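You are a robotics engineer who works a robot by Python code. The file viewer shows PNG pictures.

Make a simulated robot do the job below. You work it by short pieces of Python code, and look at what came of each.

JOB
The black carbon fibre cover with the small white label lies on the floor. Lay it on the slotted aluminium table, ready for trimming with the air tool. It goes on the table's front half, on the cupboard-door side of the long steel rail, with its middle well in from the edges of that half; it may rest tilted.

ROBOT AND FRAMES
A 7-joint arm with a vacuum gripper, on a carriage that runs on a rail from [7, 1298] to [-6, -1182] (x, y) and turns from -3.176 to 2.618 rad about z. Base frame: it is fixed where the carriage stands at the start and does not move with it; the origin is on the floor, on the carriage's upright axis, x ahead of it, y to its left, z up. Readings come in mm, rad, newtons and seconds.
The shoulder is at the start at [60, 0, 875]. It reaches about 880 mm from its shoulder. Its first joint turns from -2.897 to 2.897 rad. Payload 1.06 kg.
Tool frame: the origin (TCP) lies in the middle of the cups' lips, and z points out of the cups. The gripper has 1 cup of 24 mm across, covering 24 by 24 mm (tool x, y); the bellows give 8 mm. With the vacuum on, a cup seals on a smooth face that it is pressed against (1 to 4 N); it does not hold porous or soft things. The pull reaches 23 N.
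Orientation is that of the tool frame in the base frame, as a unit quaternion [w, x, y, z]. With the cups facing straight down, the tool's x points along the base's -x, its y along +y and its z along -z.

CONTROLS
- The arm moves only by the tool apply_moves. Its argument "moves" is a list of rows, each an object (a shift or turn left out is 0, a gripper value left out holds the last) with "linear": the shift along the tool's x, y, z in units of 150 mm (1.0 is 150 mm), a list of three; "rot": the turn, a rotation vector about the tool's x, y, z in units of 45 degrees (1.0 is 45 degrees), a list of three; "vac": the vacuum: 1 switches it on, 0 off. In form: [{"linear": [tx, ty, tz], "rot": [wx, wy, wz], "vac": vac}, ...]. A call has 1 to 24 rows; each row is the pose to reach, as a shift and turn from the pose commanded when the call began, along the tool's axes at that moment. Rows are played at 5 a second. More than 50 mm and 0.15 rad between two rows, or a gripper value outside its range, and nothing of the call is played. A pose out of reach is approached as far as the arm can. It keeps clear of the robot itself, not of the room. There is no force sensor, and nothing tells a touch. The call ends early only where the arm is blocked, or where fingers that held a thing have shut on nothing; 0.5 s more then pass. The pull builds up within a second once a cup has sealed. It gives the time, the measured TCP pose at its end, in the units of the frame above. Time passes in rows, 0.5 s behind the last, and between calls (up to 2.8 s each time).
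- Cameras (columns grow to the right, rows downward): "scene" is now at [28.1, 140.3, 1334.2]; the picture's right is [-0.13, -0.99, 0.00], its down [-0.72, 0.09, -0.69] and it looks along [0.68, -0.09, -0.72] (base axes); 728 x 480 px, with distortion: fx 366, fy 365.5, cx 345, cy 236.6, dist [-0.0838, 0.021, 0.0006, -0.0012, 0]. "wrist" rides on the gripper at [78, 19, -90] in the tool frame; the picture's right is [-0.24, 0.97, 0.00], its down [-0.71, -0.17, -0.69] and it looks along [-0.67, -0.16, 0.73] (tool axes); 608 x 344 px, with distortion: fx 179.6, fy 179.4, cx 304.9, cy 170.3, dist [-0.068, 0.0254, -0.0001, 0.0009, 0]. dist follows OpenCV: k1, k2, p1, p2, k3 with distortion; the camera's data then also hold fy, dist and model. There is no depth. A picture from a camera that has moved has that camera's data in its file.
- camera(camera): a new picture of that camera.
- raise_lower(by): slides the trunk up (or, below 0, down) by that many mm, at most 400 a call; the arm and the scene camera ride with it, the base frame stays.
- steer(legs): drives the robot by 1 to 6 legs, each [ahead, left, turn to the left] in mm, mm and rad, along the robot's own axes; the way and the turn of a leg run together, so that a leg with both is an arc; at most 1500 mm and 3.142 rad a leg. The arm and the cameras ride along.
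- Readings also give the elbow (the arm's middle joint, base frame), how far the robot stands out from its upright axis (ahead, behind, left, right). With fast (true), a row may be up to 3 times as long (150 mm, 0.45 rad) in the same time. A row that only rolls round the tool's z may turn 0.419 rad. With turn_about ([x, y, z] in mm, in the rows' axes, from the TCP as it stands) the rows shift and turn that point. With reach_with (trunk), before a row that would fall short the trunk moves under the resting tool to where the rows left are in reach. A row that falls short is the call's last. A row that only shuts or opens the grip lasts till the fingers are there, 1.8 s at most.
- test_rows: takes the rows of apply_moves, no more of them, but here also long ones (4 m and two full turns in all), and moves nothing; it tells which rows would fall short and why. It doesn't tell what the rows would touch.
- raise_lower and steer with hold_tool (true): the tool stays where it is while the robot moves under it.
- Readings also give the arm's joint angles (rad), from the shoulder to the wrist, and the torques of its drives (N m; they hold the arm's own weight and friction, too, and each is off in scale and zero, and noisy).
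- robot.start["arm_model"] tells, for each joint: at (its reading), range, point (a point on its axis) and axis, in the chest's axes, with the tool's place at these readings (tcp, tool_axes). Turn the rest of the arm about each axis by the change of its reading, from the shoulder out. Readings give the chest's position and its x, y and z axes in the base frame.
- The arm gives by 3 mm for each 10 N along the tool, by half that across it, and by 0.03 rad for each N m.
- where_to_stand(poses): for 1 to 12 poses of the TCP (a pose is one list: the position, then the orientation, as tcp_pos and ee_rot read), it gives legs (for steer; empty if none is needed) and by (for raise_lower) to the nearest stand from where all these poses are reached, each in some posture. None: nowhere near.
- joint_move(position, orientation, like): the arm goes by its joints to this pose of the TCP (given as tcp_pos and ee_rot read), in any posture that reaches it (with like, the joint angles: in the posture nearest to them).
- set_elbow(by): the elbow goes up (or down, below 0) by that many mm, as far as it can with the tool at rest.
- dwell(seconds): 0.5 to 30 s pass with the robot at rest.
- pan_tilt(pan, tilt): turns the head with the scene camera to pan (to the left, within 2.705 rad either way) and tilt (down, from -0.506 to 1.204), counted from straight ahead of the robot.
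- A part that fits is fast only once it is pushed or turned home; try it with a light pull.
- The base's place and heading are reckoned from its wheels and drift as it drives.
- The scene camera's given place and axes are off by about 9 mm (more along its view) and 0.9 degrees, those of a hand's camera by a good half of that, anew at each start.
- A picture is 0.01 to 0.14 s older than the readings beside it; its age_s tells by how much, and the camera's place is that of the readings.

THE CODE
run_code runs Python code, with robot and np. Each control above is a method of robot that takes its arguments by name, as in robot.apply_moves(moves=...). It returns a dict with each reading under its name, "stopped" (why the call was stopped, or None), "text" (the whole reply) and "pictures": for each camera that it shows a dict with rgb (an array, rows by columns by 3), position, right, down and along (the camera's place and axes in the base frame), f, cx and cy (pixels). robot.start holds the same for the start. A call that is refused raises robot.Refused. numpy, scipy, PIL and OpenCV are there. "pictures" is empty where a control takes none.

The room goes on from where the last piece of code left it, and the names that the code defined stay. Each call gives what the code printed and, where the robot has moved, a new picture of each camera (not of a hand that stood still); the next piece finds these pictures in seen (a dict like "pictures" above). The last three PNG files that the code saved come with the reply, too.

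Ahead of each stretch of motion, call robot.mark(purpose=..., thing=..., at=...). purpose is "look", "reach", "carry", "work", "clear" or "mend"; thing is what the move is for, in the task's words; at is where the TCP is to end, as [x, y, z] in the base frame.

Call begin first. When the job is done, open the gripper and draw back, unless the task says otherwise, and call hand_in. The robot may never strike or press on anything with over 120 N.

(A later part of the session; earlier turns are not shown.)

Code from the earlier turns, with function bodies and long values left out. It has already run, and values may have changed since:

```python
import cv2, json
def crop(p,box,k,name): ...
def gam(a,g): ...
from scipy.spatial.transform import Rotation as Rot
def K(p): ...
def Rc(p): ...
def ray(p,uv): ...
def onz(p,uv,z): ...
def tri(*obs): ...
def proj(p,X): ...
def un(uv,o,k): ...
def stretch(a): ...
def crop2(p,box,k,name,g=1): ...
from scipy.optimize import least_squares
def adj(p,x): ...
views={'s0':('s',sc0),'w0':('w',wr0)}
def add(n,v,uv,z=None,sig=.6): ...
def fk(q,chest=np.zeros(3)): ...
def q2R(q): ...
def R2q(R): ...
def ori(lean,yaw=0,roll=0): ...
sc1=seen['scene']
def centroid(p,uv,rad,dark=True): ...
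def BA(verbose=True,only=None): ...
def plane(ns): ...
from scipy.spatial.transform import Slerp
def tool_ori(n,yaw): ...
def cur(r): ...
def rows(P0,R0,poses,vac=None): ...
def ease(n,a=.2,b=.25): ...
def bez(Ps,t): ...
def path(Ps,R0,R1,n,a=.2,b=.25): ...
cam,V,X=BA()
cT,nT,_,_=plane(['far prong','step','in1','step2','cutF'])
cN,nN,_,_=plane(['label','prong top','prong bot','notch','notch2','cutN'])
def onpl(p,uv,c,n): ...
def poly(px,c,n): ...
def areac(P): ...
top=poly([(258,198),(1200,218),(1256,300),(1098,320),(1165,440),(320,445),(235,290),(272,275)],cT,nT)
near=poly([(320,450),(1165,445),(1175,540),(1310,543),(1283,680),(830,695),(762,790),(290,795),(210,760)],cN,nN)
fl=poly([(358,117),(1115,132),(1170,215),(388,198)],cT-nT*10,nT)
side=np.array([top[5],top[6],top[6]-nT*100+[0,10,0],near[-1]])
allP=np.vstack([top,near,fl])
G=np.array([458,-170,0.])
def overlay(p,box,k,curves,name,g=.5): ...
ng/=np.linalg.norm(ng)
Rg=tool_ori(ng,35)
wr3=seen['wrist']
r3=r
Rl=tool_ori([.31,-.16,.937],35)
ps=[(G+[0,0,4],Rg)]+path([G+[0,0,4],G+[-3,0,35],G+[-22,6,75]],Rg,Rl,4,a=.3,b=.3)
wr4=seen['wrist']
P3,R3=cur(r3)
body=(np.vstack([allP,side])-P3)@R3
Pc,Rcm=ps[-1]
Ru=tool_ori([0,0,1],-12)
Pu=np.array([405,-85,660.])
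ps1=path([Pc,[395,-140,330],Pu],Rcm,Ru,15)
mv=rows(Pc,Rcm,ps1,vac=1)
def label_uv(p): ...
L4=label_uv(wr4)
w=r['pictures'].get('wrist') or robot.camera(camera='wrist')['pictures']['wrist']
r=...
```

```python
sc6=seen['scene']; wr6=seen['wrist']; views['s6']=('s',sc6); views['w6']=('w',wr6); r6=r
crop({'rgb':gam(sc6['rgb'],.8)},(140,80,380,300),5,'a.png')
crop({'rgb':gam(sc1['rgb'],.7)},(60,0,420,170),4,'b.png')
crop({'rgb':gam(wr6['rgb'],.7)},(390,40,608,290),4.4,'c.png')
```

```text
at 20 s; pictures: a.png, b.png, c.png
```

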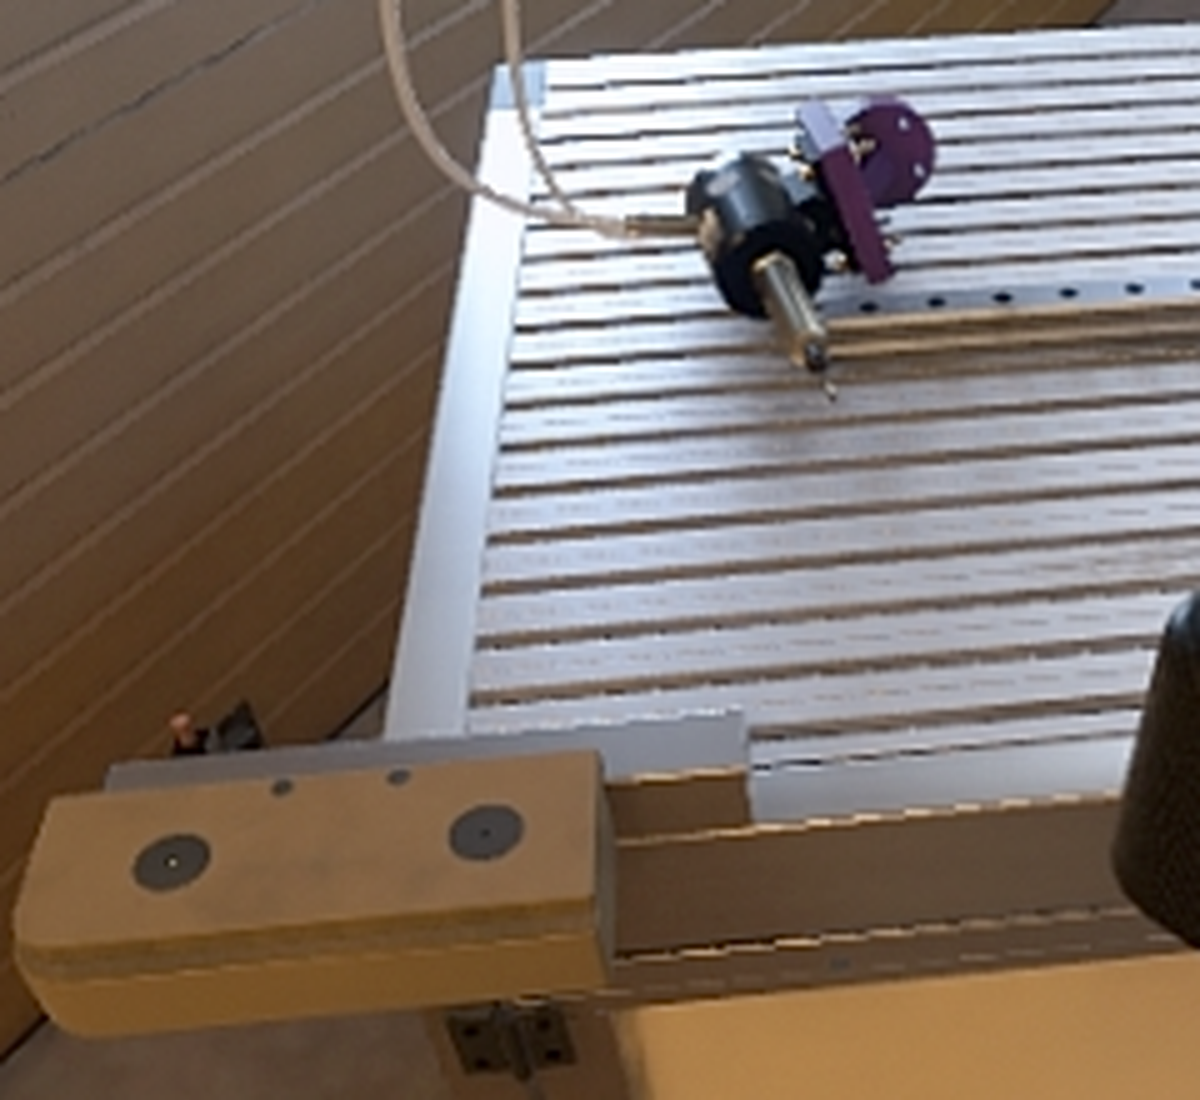

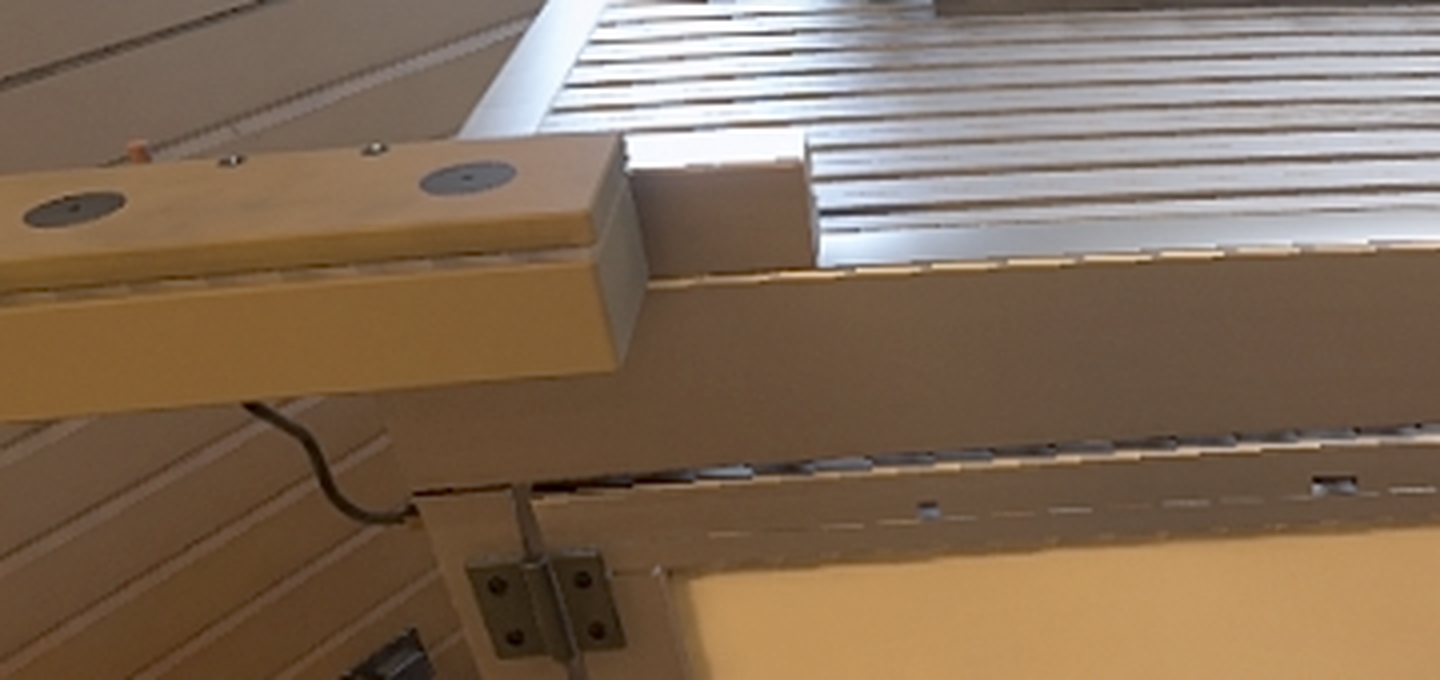

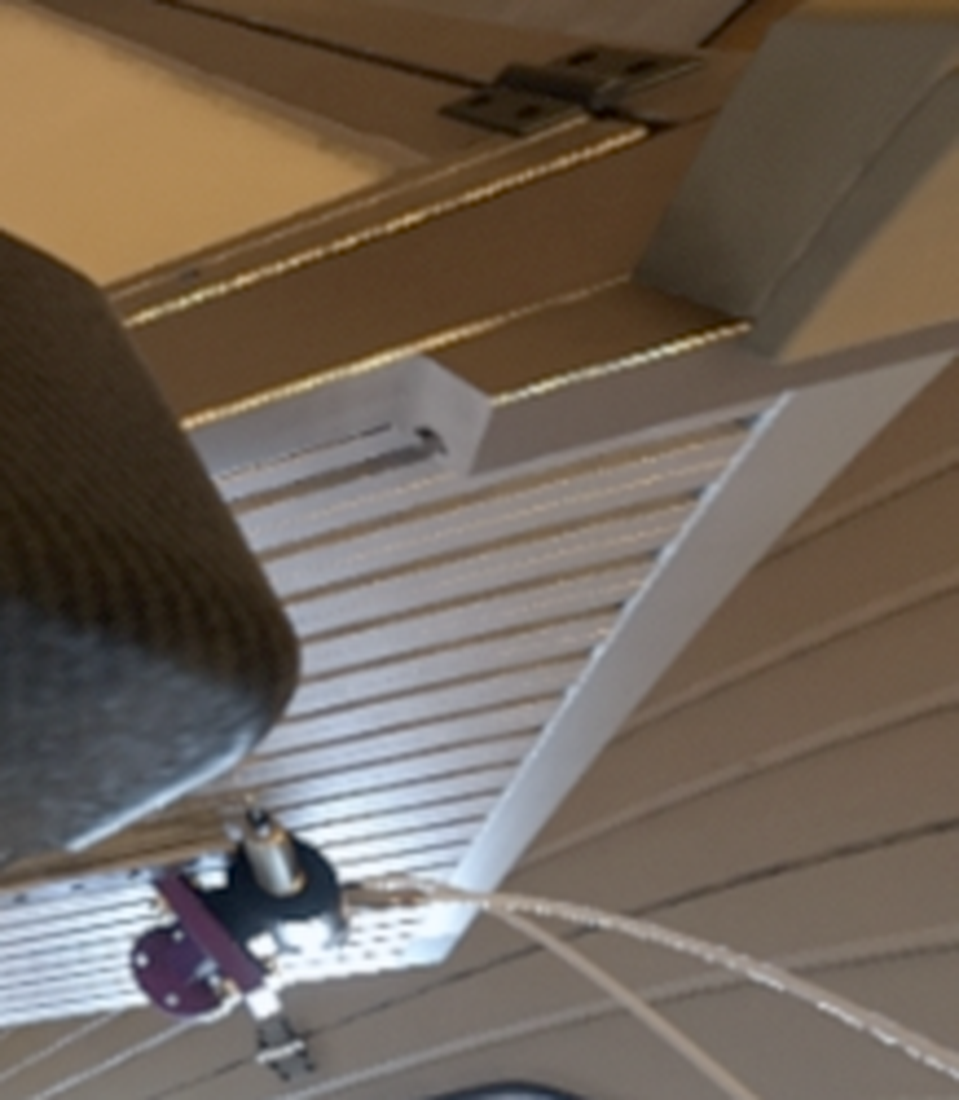

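```python
for k,a in {'bar bf':(752,824),'bar tf':(748,768),'bar tb':(745,710),'dot':(486,832),'dot2':(172,861),'farL':(494,64),'st2':(839,963),'tip':(833,399),'sl1':(470,701),'sl2':(476,643),'sl3':(481,590),'sl4':(487,540),'sl5':(494,493)}.items(): add(k,'s6',un(a,(140,80),5),sig=.4)
for k,a in {'bar bf':(818,272),'bar tf':(804,162),'bar tb':(806,128),'dot':(467,178),'dot2':(74,209),'st2':(928,510),'st':(1334,486)}.items(): add(k,'s1',un(a,(60,0),4),sig=.5)
for k,a in {'bar bf':(424,352),'bar tf':(494,403),'bar tb':(469,474),'st2':(189,275),'farL':(443,960),'tip':(251,797),'sl1':(752,421),'sl2':(708,490),'sl3':(667,551),'sl4':(629,602),'sl5':(597,650)}.items(): add(k,'w6',un(a,(390,40),4.4),sig=.6)
add('tip','s0',un((441,297),(180,30),3.6))
for i in range(5):
    uv=proj(adj(sc6,cam['s']),X['stain%d'%i])[0]; add('stain%d'%i,'s6',centroid(sc6,uv,12),0,.3)
cam,V,X=BA(only=['bar bf','bar tf','bar tb','dot','dot2','farL','FR','tip','sl1','sl2','sl3','sl4','sl5','label','notch','step','far prong','prong bot'])
```

```text
cost 39.18118009782401 [  7.251  -3.008  -0.654   2.628   3.822  -1.473   6.304  -3.878   5.951 -10.914   5.112   1.408]
label [ 379.  -121.6   19.4] {'s0': 0.2, 'w0': 0.2, 's1': 0.1, 'w1': 0.5, 'w2': 0.1}
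prong bot [ 377.6 -329.3    6.6] {'s0': 0.1, 'w0': 0.4, 's1': 0.2, 'w1': 0.1, 'w2': 0.1}
far prong [ 477.  -345.7   48.5] {'s0': 1.0, 'w0': 0.4, 's1': 0.2, 'w1': 0.3, 'w2': 0.2}
step [535.1 -44.   84.5] {'s0': 0.4, 'w0': 0.3, 's1': 0.2, 'w1': 0.2, 'w2': 0.1}
notch [ 371.6 -168.3   -0.2] {'s0': 0.2, 'w0': 0.4, 's1': 0.1, 'w1': 0.4, 'w2': 0.4}
bar bf [602.3 180.9 862.8] {'s0': 0.4, 'w0': 0.6, 's6': 0.2, 's1': 1.8, 'w6': 0.8}
bar tf [602.2 179.2 900.5] {'s0': 0.3, 'w0': 0.7, 's6': 0.3, 's1': 0.2, 'w6': 0.2}
bar tb [638.3 179.5 901.1] {'s0': 0.5, 'w0': 1.5, 's6': 0.2, 's1': 0.4, 'w6': 0.3}
dot [564.5 288.  913.9] {'s0': 0.1, 'w0': 0.3, 's6': 0.1, 's1': 0.1}
farL [1425.3  357.7  863.1] {'s0': 0.7, 'w0': 0.6, 's6': 0.3, 'w6': 0.4}
FR [ 600.5 -445.   860.4] {'s0': 0.5, 'w0': 0.9}
dot2 [565.2 418.1 913.6] {'s6': 0.0, 's1': 0.0}
tip [890.7 125.3 894.6] {'s6': 0.3, 'w6': 0.7, 's0': 0.3}
sl1 [708.5 317.6 857.4] {'s6': 0.0, 'w6': 0.1}
sl2 [748.  317.2 860.1] {'s6': 0.1, 'w6': 0.2}
sl3 [790.  317.8 860.4] {'s6': 0.0, 'w6': 0.1}
sl4 [832.7 318.1 859.6] {'s6': 0.1, 'w6': 0.3}
sl5 [874.5 317.2 860.1] {'s6': 0.0, 'w6': 0.0}
at 20 s; pictures: none, as the robot has not moved
```

```python
Rp=Rot.from_euler('z',180,degrees=True).as_matrix()@R3
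Pp=np.array([783,-75,861+94.])
P0,R0=cur(r6)
n=23
ps2=path([P0,[640,-75,1085],[785,-75,1075],Pp+[0,0,22]],R0,Rp,n,a=.15,b=.35)
sl=Slerp([0,1],Rot.from_matrix([R0,Rp])); us=np.r_[ease(n-2,.15,.25),1,1].clip(0,1)
ps2=[(P,sl(u).as_matrix()) for (P,_),u in zip(ps2,us)]
prev=(P0,R0)
for P,R in ps2:
    B=body@R.T+P; W=P-198*R[:,2]
    print(P.round(),B.min(0).round(),B.max(0).round(),'d',round(np.linalg.norm(W-[60,0,1016])),'tip',round(np.linalg.norm(B-X['tip'],axis=1).min()),round(Rot.from_matrix(prev[1].T@R).magnitude(),3)); prev=(P,R)
mv=rows(P0,R0,ps2,vac=1)
print(robot.test_rows(moves=mv+rows(P0,R0,[(Pp-[0,0,4],Rp)],vac=1))['text'])
```

```text
[ 409.  -84. 1059.] [ 240. -299.  946.] [ 548.   49. 1068.] d 432 tip 382 0.022
[ 419.  -84. 1060.] [ 246. -294.  946.] [ 560.   45. 1071.] d 439 tip 370 0.066
[ 437.  -83. 1062.] [ 259. -284.  948.] [ 581.   37. 1076.] d 452 tip 353 0.11
[ 462.  -82. 1064.] [ 281. -268.  950.] [ 614.   25. 1083.] d 469 tip 335 0.139
[ 486.  -82. 1066.] [ 307. -248.  953.] [ 644.   10. 1089.] d 485 tip 307 0.139
[ 511.  -81. 1068.] [ 333. -226.  955.] [ 671.   -7. 1095.] d 502 tip 285 0.139
[ 535.  -80. 1070.] [ 352. -207.  957.] [ 696.  -21. 1100.] d 518 tip 269 0.139
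[ 560.  -79. 1071.] [ 365. -215.  959.] [ 726.    1. 1105.] d 534 tip 262 0.139
[ 585.  -78. 1071.] [ 380. -220.  961.] [ 755.   23. 1109.] d 550 tip 259 0.139
[ 609.  -78. 1071.] [ 399. -223.  963.] [ 781.   44. 1112.] d 566 tip 259 0.139
[ 634.  -77. 1070.] [ 423. -224.  962.] [ 804.   62. 1113.] d 582 tip 264 0.139
[ 658.  -77. 1068.] [ 450. -221.  961.] [ 824.   77. 1113.] d 598 tip 246 0.139
[ 683.  -76. 1064.] [ 482. -216.  959.] [ 841.   88. 1111.] d 614 tip 224 0.139
[ 707.  -76. 1059.] [ 517. -218.  956.] [ 854.   96. 1107.] d 630 tip 208 0.139
[ 730.  -75. 1051.] [ 555. -227.  951.] [ 864.  101. 1099.] d 646 tip 175 0.139
[ 750.  -75. 1041.] [ 594. -233.  944.] [ 869.  102. 1089.] d 658 tip 130 0.139
[ 765.  -75. 1028.] [ 628. -237.  935.] [ 871.  100. 1075.] d 667 tip 93 0.119
[ 775.  -75. 1014.] [ 653. -238.  922.] [ 871.  102. 1061.] d 672 tip 68 0.093
[ 780.  -75. 1001.] [ 667. -239.  910.] [ 869.  105. 1047.] d 673 tip 53 0.066
[782. -75. 991.] [ 666. -238.  900.] [ 872.  106. 1036.] d 673 tip 46 0.04
[783. -75. 983.] [ 666. -238.  892.] [ 873.  106. 1028.] d 672 tip 44 0.013
[783. -75. 979.] [ 666. -238.  887.] [ 873.  106. 1024.] d 671 tip 44 0.0
[783. -75. 977.] [ 666. -238.  886.] [ 873.  106. 1022.] d 670 tip 44 0.0
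every row is in reach
at 20 s; pictures: scene, wrist
```

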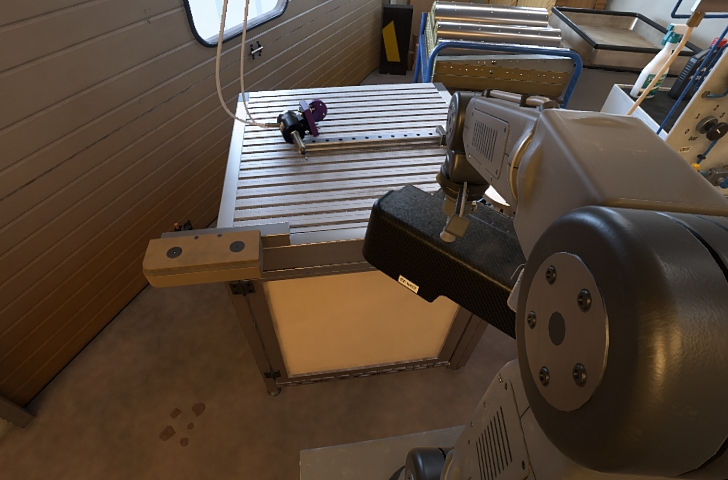

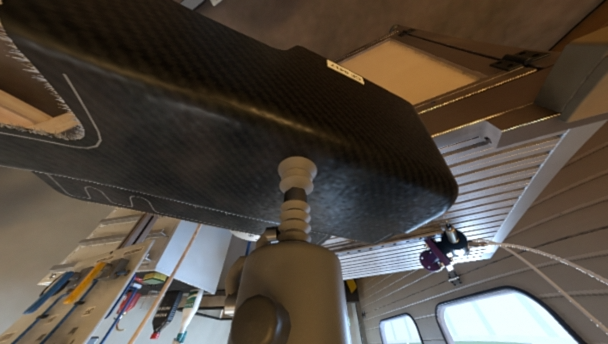

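```python
Pp=np.array([776,-82,861+94.])
ps2=path([P0,[635,-82,1085],[778,-82,1075],Pp+[0,0,20]],R0,Rp,n,a=.15,b=.35)
ps2=[(P,sl(u).as_matrix()) for (P,_),u in zip(ps2,us)]
robot.mark(purpose='carry',thing='black carbon fibre cover',at=[float(v) for v in Pp])
r=robot.apply_moves(moves=rows(P0,R0,ps2,vac=1)); print(r['text']); r7=r
print(Rot.from_matrix(Rp@cur(r)[1].T).as_rotvec())
```

```text
t: 24.6
tcp_pos: [776.5, -83.2, 975.9]
ee_rot: [0.141, 0.934, 0.297, 0.141]
joint angles: [-0.066, 1.026, -0.405, 0.691, 0.218, 1.086, 2.375]
joint torques: [2.31, -9.01, -0.85, -0.15, -0.16, -0.64, 0.03]
elbow: [362.0, 5.7, 1159.4]
joints allow a turn about the tool's z of: [0.698, -5.585]
trunk travel left (down, up): [-422.0, 168.0]
robot x, y, heading: [0.0, -0.8, 0.002]
stands out: [835.0, 223.0, 1509.0, 1392.0]
chest position: [0.3, -0.2, 1015.5]
chest axes: [[1.0, 0.0, -0.0003], [0.0, 1.0, 0.0], [0.0003, 0.0, 1.0]]
head pan, tilt: [-0.129, 0.81]
[-0.001 -0.002  0.   ]
at 25 s; pictures: scene, wrist
```

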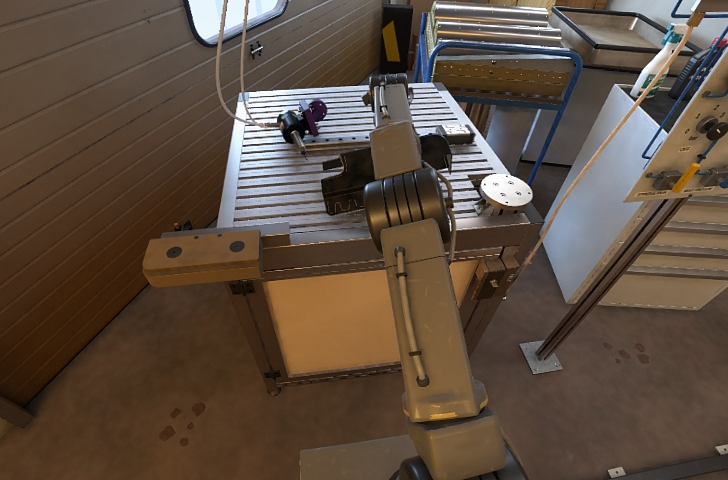

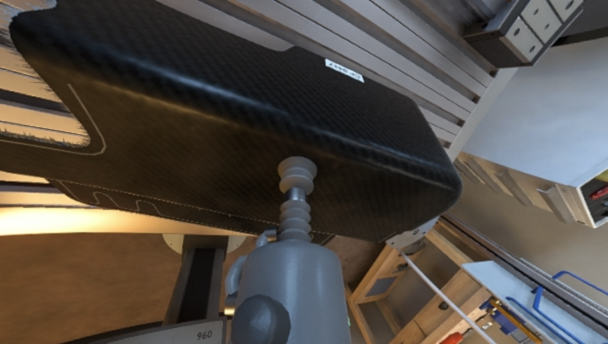

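```python
sc7=seen['scene']; wr7=seen['wrist']
crop({'rgb':gam(wr3['rgb'],.5)},(0,20,480,260),3,'a.png')
crop({'rgb':gam(wr7['rgb'],.5)},(0,20,480,260),3,'b.png')
P7,R7=cur(r7); tf=lambda A,P,R:((A-P3)@R3)@R.T+P
overlay(adj(sc7,cam['s']),(280,120,500,240),6,[(tf(top,P7,R7),(0,255,0)),(tf(near,P7,R7),(0,255,255)),(tf(fl,P7,R7),(255,255,0))],'c.png',.6)
```

```text
at 25 s; pictures: a.png, b.png, c.png
```

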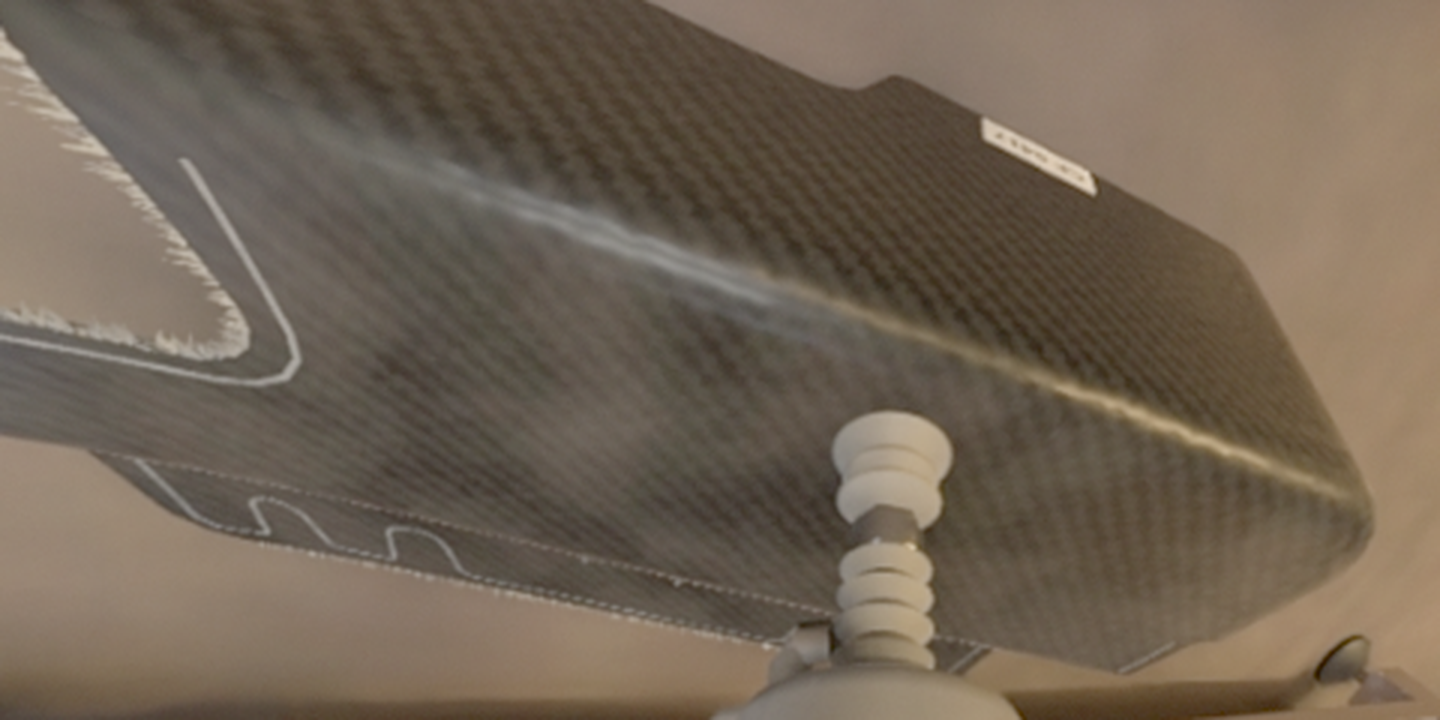

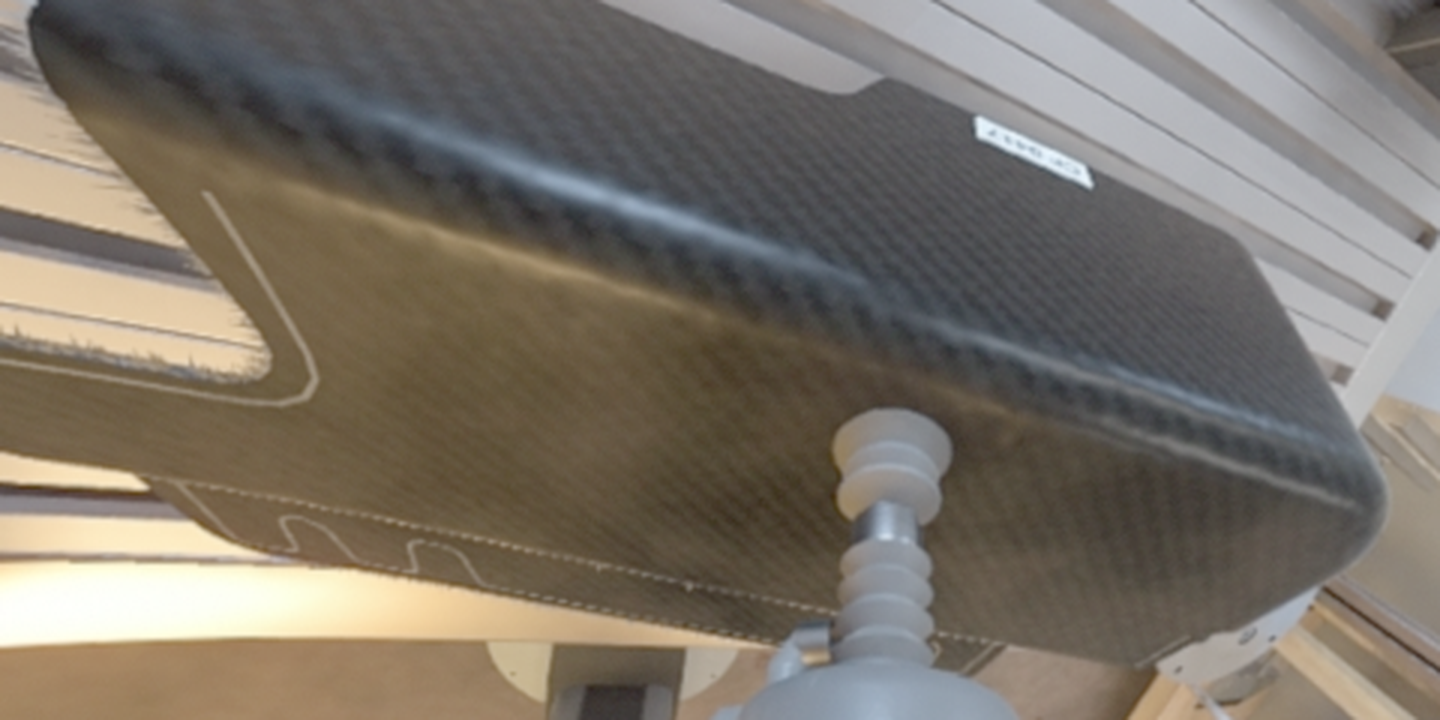

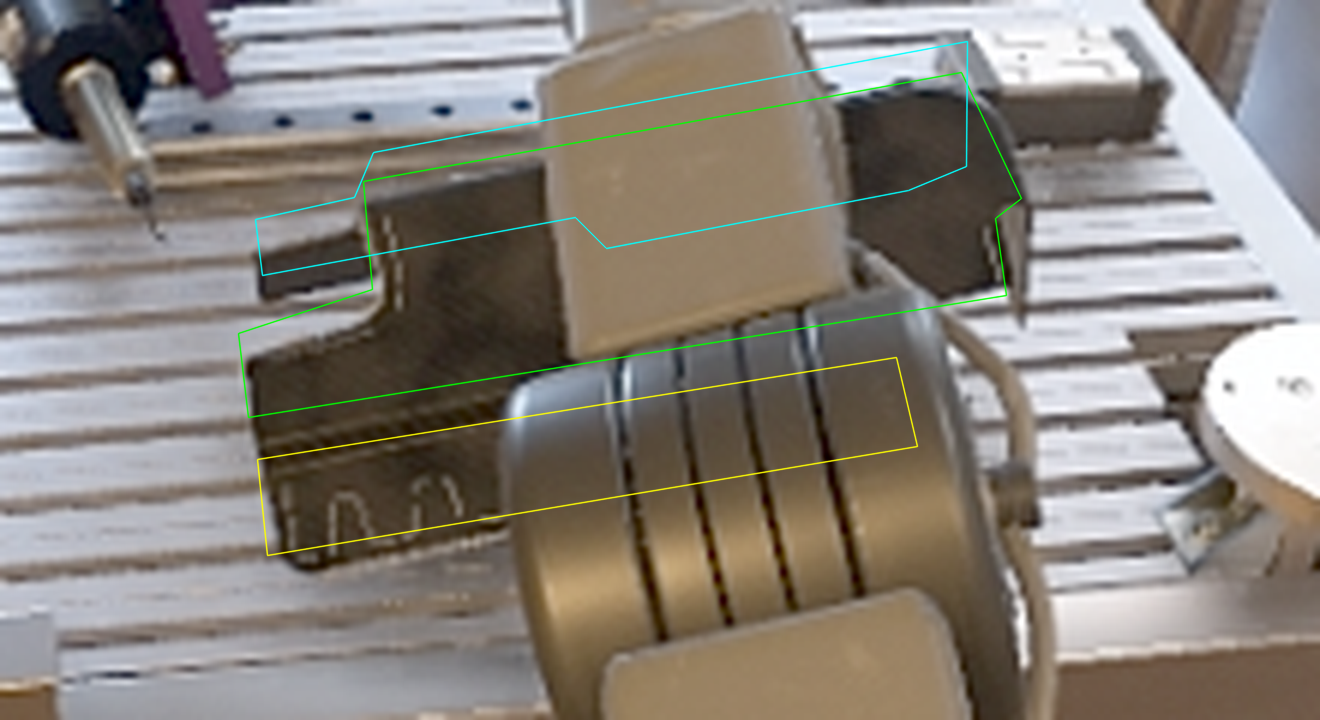

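```python
W3=adj(wr3,cam['w']); 
F3=[((183,158),(206,191),'T'),((296,360),(315,382),'T'),((262,382),(280,403),'T'),((1118,672),(1137,666),'T'),((1172,645),(1190,637),'T'),((983,117),(975,116),'N'),((983,140),(976,139),'N'),((1097,195),(1093,188),'N'),((1090,171),(1085,165),'N')]
A=np.array([onpl(W3,un(a,(0,20),3),*((cT,nT) if t=='T' else (cN,nN))) for a,b,t in F3]); Ab=(A-P3)@R3
uv7=np.array([un(b,(0,20),3) for a,b,t in F3]); W7=adj(wr7,cam['w'])
o=least_squares(lambda x:np.r_[(proj(W7,(Rot.from_rotvec(x[:3]).apply(Ab)+x[3:])@R7.T+P7)-uv7).ravel(),x[3:]/2],np.zeros(6))
print(np.degrees(o.x[:3]),o.x[3:],o.cost)
dR=Rot.from_rotvec(o.x[:3]).as_matrix()
assert np.linalg.norm(o.x[:3])<.12
Rf=Rp@dR.T; Pc,Rcm=ps2[-1]
sl2=Slerp([0,1],Rot.from_matrix([Rcm,Rf]))
ps3=[(Pp+[0,0,dz],sl2(u).as_matrix()) for dz,u in [(14,.4),(7,.85),(2.5,1),(0,1)]]
robot.mark(purpose='carry',thing='black carbon fibre cover',at=[float(v) for v in Pp])
r=robot.apply_moves(moves=rows(Pc,Rcm,ps3,vac=1)); print(r['text']); r8=r
```

```text
[ 1.037 -0.763 -2.58 ] [-2.82   1.497 -1.833] 2.71237122538908
t: 25.7
tcp_pos: [775.3, -82.8, 955.6]
ee_rot: [0.144, 0.939, 0.275, 0.151]
joint angles: [-0.087, 1.016, -0.415, 0.778, 0.223, 0.997, 2.416]
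joint torques: [1.61, -9.1, -1.0, -0.17, -0.18, -0.65, 0.01]
elbow: [357.8, 10.7, 1159.8]
joints allow a turn about the tool's z of: [0.698, -5.76]
trunk travel left (down, up): [-422.0, 168.0]
robot x, y, heading: [0.0, -0.8, 0.002]
stands out: [833.0, 223.0, 1509.0, 1392.0]
chest position: [0.3, -0.2, 1015.5]
chest axes: [[1.0, 0.0, -0.0002], [0.0, 1.0, 0.0], [0.0002, 0.0, 1.0]]
head pan, tilt: [-0.129, 0.81]
at 26 s; pictures: scene, wrist
```

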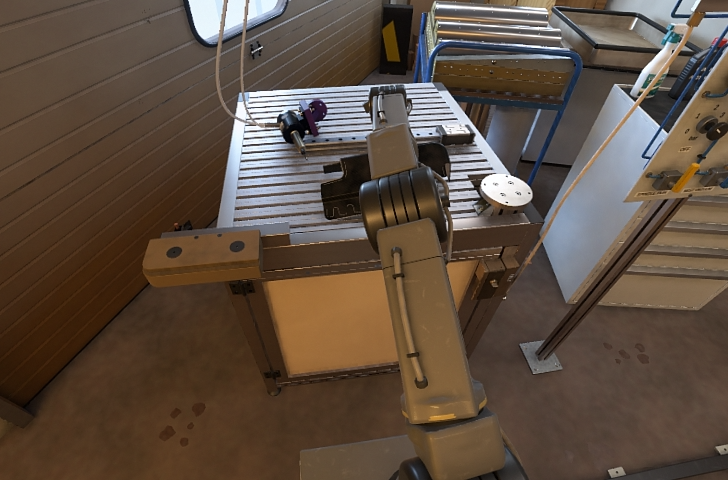

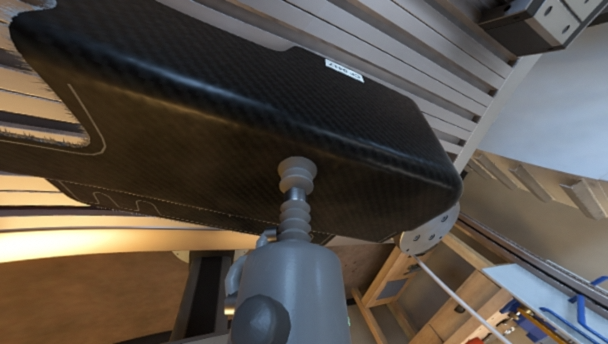

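```python
wr8=seen['wrist']; Pc,Rcm=ps3[-1]
ps4=[(Pp+[0,0,-4],Rf)]
robot.mark(purpose='carry',thing='black carbon fibre cover',at=[float(v) for v in ps4[-1][0]])
r=robot.apply_moves(moves=rows(Pc,Rcm,ps4,vac=1)); print(r['text']); r9=r
w=robot.camera(camera='wrist')['pictures']['wrist']
def flow(a,b,uv):
    g=lambda p:cv2.cvtColor(gam(p['rgb'],.6),cv2.COLOR_RGB2GRAY)
    n,st,e=cv2.calcOpticalFlowPyrLK(g(a),g(b),uv.astype(np.float32).reshape(-1,1,2),None,winSize=(13,13),maxLevel=1); return n[:,0]-uv
print(flow(wr7,wr8,uv7[[0,1,2,6,7]]).round(1).tolist(),flow(wr8,w,uv7[[0,1,2,6,7]]).round(1).tolist())
```

```text
t: 26.4
tcp_pos: [775.0, -82.4, 954.8]
ee_rot: [0.144, 0.938, 0.274, 0.154]
joint angles: [-0.091, 1.009, -0.414, 0.799, 0.225, 0.977, 2.414]
joint torques: [1.53, -5.29, -0.41, 1.82, -0.14, -0.03, 0.0]
elbow: [361.2, 9.6, 1163.8]
joints allow a turn about the tool's z of: [0.698, -5.76]
trunk travel left (down, up): [-422.0, 168.0]
robot x, y, heading: [0.0, -0.8, 0.002]
stands out: [831.0, 223.0, 1509.0, 1392.0]
chest position: [-0.0, -0.2, 1015.7]
chest axes: [[1.0, 0.0, 0.0001], [0.0, 1.0, 0.0], [-0.0001, 0.0, 1.0]]
head pan, tilt: [-0.129, 0.81]
[[-0.0, -0.0], [-0.0, -0.0], [-0.0, 0.0], [0.1, 0.1], [-0.1, 0.1]] [[-1.0, 0.3], [-1.0, 0.7], [-1.6, 1.0], [-0.8, 0.7], [-1.1, 0.6]]
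at 26 s; pictures: scene, wrist
```

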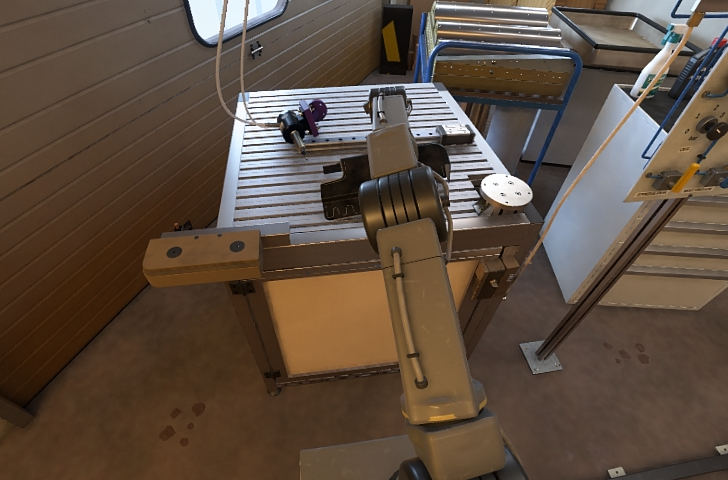

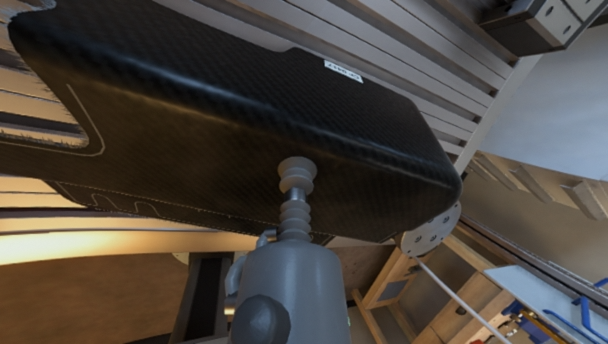

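```python
Pc,Rcm=ps4[-1]; Pe=np.array([560,-200,1110.])
ps5=[(Pc,Rcm),(Pc+[0,0,1],Rcm),(Pc+[0,0,2],Rcm),(Pc+[0,0,3.5],Rcm)]+path([Pc+[0,0,3.5],Pc-Rcm[:,2]*150,Pe],Rcm,Rcm,11,a=.35,b=.3)
robot.mark(purpose='clear',thing='black carbon fibre cover',at=[float(v) for v in Pe])
r=robot.apply_moves(moves=rows(Pc,Rcm,ps5,vac=0)); print(r['text'])
```

```text
t: 30.3
tcp_pos: [559.0, -199.8, 1110.8]
ee_rot: [0.144, 0.938, 0.275, 0.154]
joint angles: [-0.077, 0.248, -0.536, 1.571, 0.133, 0.932, 2.096]
joint torques: [-0.6, -11.93, -1.01, -5.94, -0.07, -0.35, 0.07]
elbow: [174.4, -11.7, 1332.8]
joints allow a turn about the tool's z of: [1.396, -5.236]
trunk travel left (down, up): [-422.0, 168.0]
robot x, y, heading: [0.0, -0.8, 0.002]
stands out: [615.0, 223.0, 1509.0, 1392.0]
chest position: [0.1, -0.2, 1015.5]
chest axes: [[1.0, 0.0, 0.0], [0.0, 1.0, 0.0], [0.0, 0.0, 1.0]]
head pan, tilt: [-0.129, 0.81]
at 30 s; pictures: scene, wrist
```

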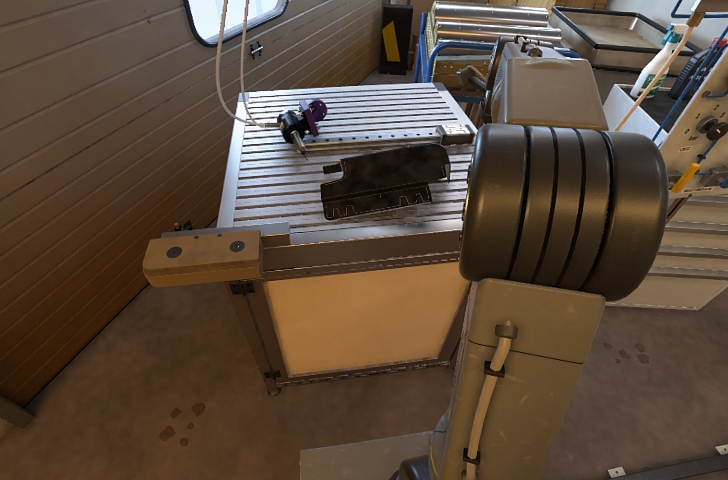

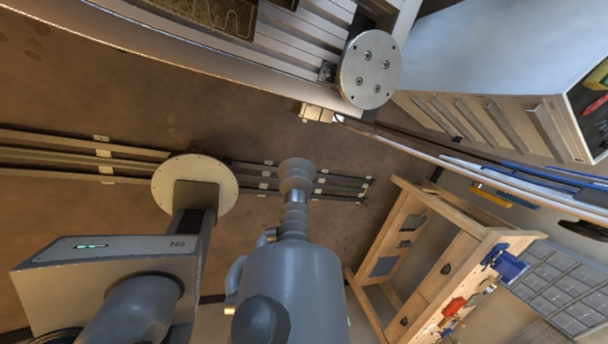

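```python
S=adj(seen['scene'],cam['s']); P9=np.array(r9['tcp_pos'])
B=tf(allP,P9,Rp); print(B.min(0),B.max(0),(B.min(0)+B.max(0))/2)
print('flange corner',onz(S,(328,220),865),'rail foot',onz(S,(340,150),861),'front edge',onz(S,(340,241),861))
overlay(S,(220,90,500,260),5,[(tf(top,P9,Rp),(0,255,0)),(tf(fl,P9,Rp),(255,255,0))],'a.png',.7)
```

```text
[ 657.928 -241.616  863.706] [ 865.421   98.68  1000.136] [761.675 -71.468 931.921]
flange corner [668.838  87.563 865.   ] rail foot [974.502  20.921 861.   ] front edge [599.825  66.814 861.   ]
at 30 s; pictures: a.png
```

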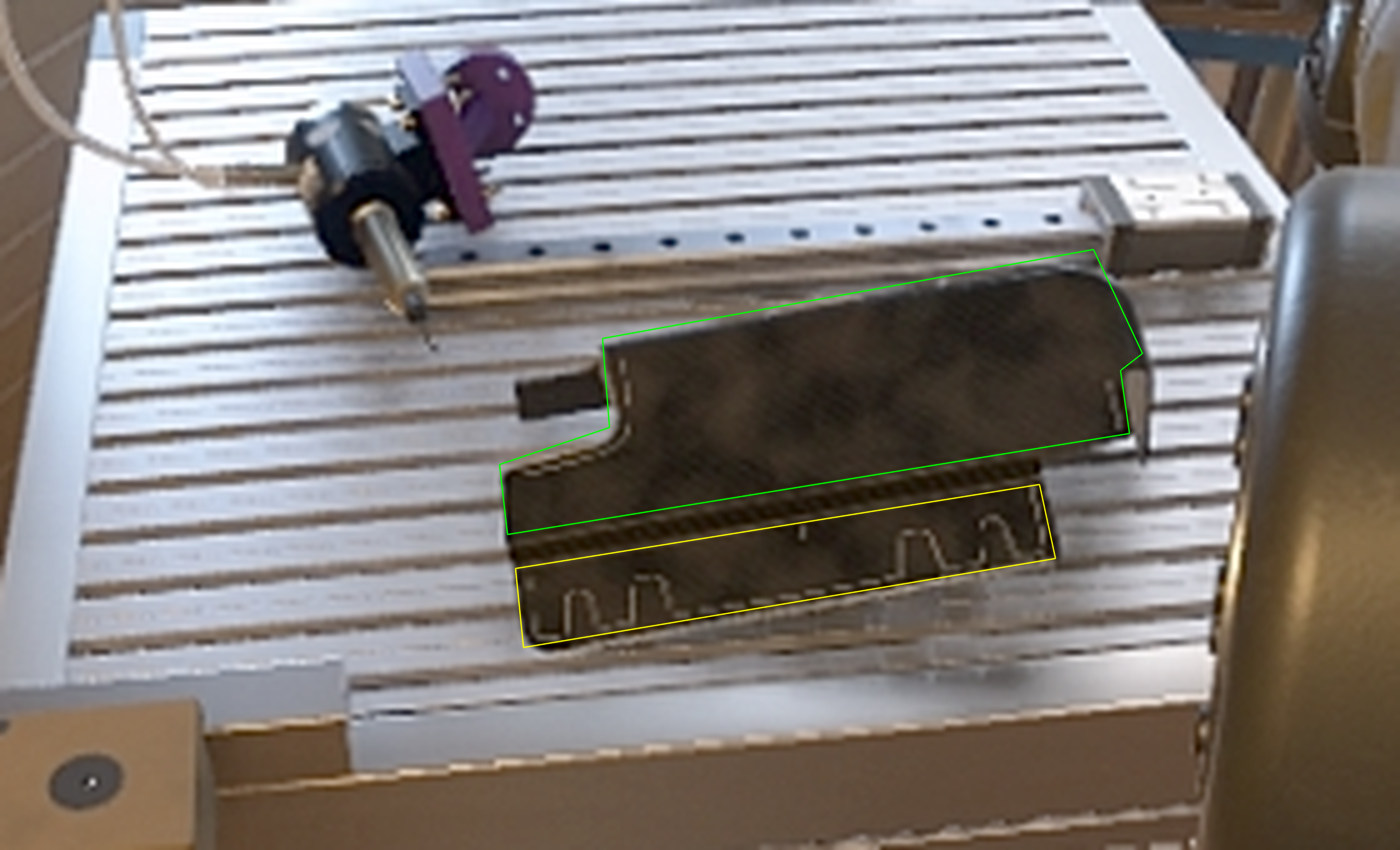

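Request:
hand_in()

```text
Handed in.
```

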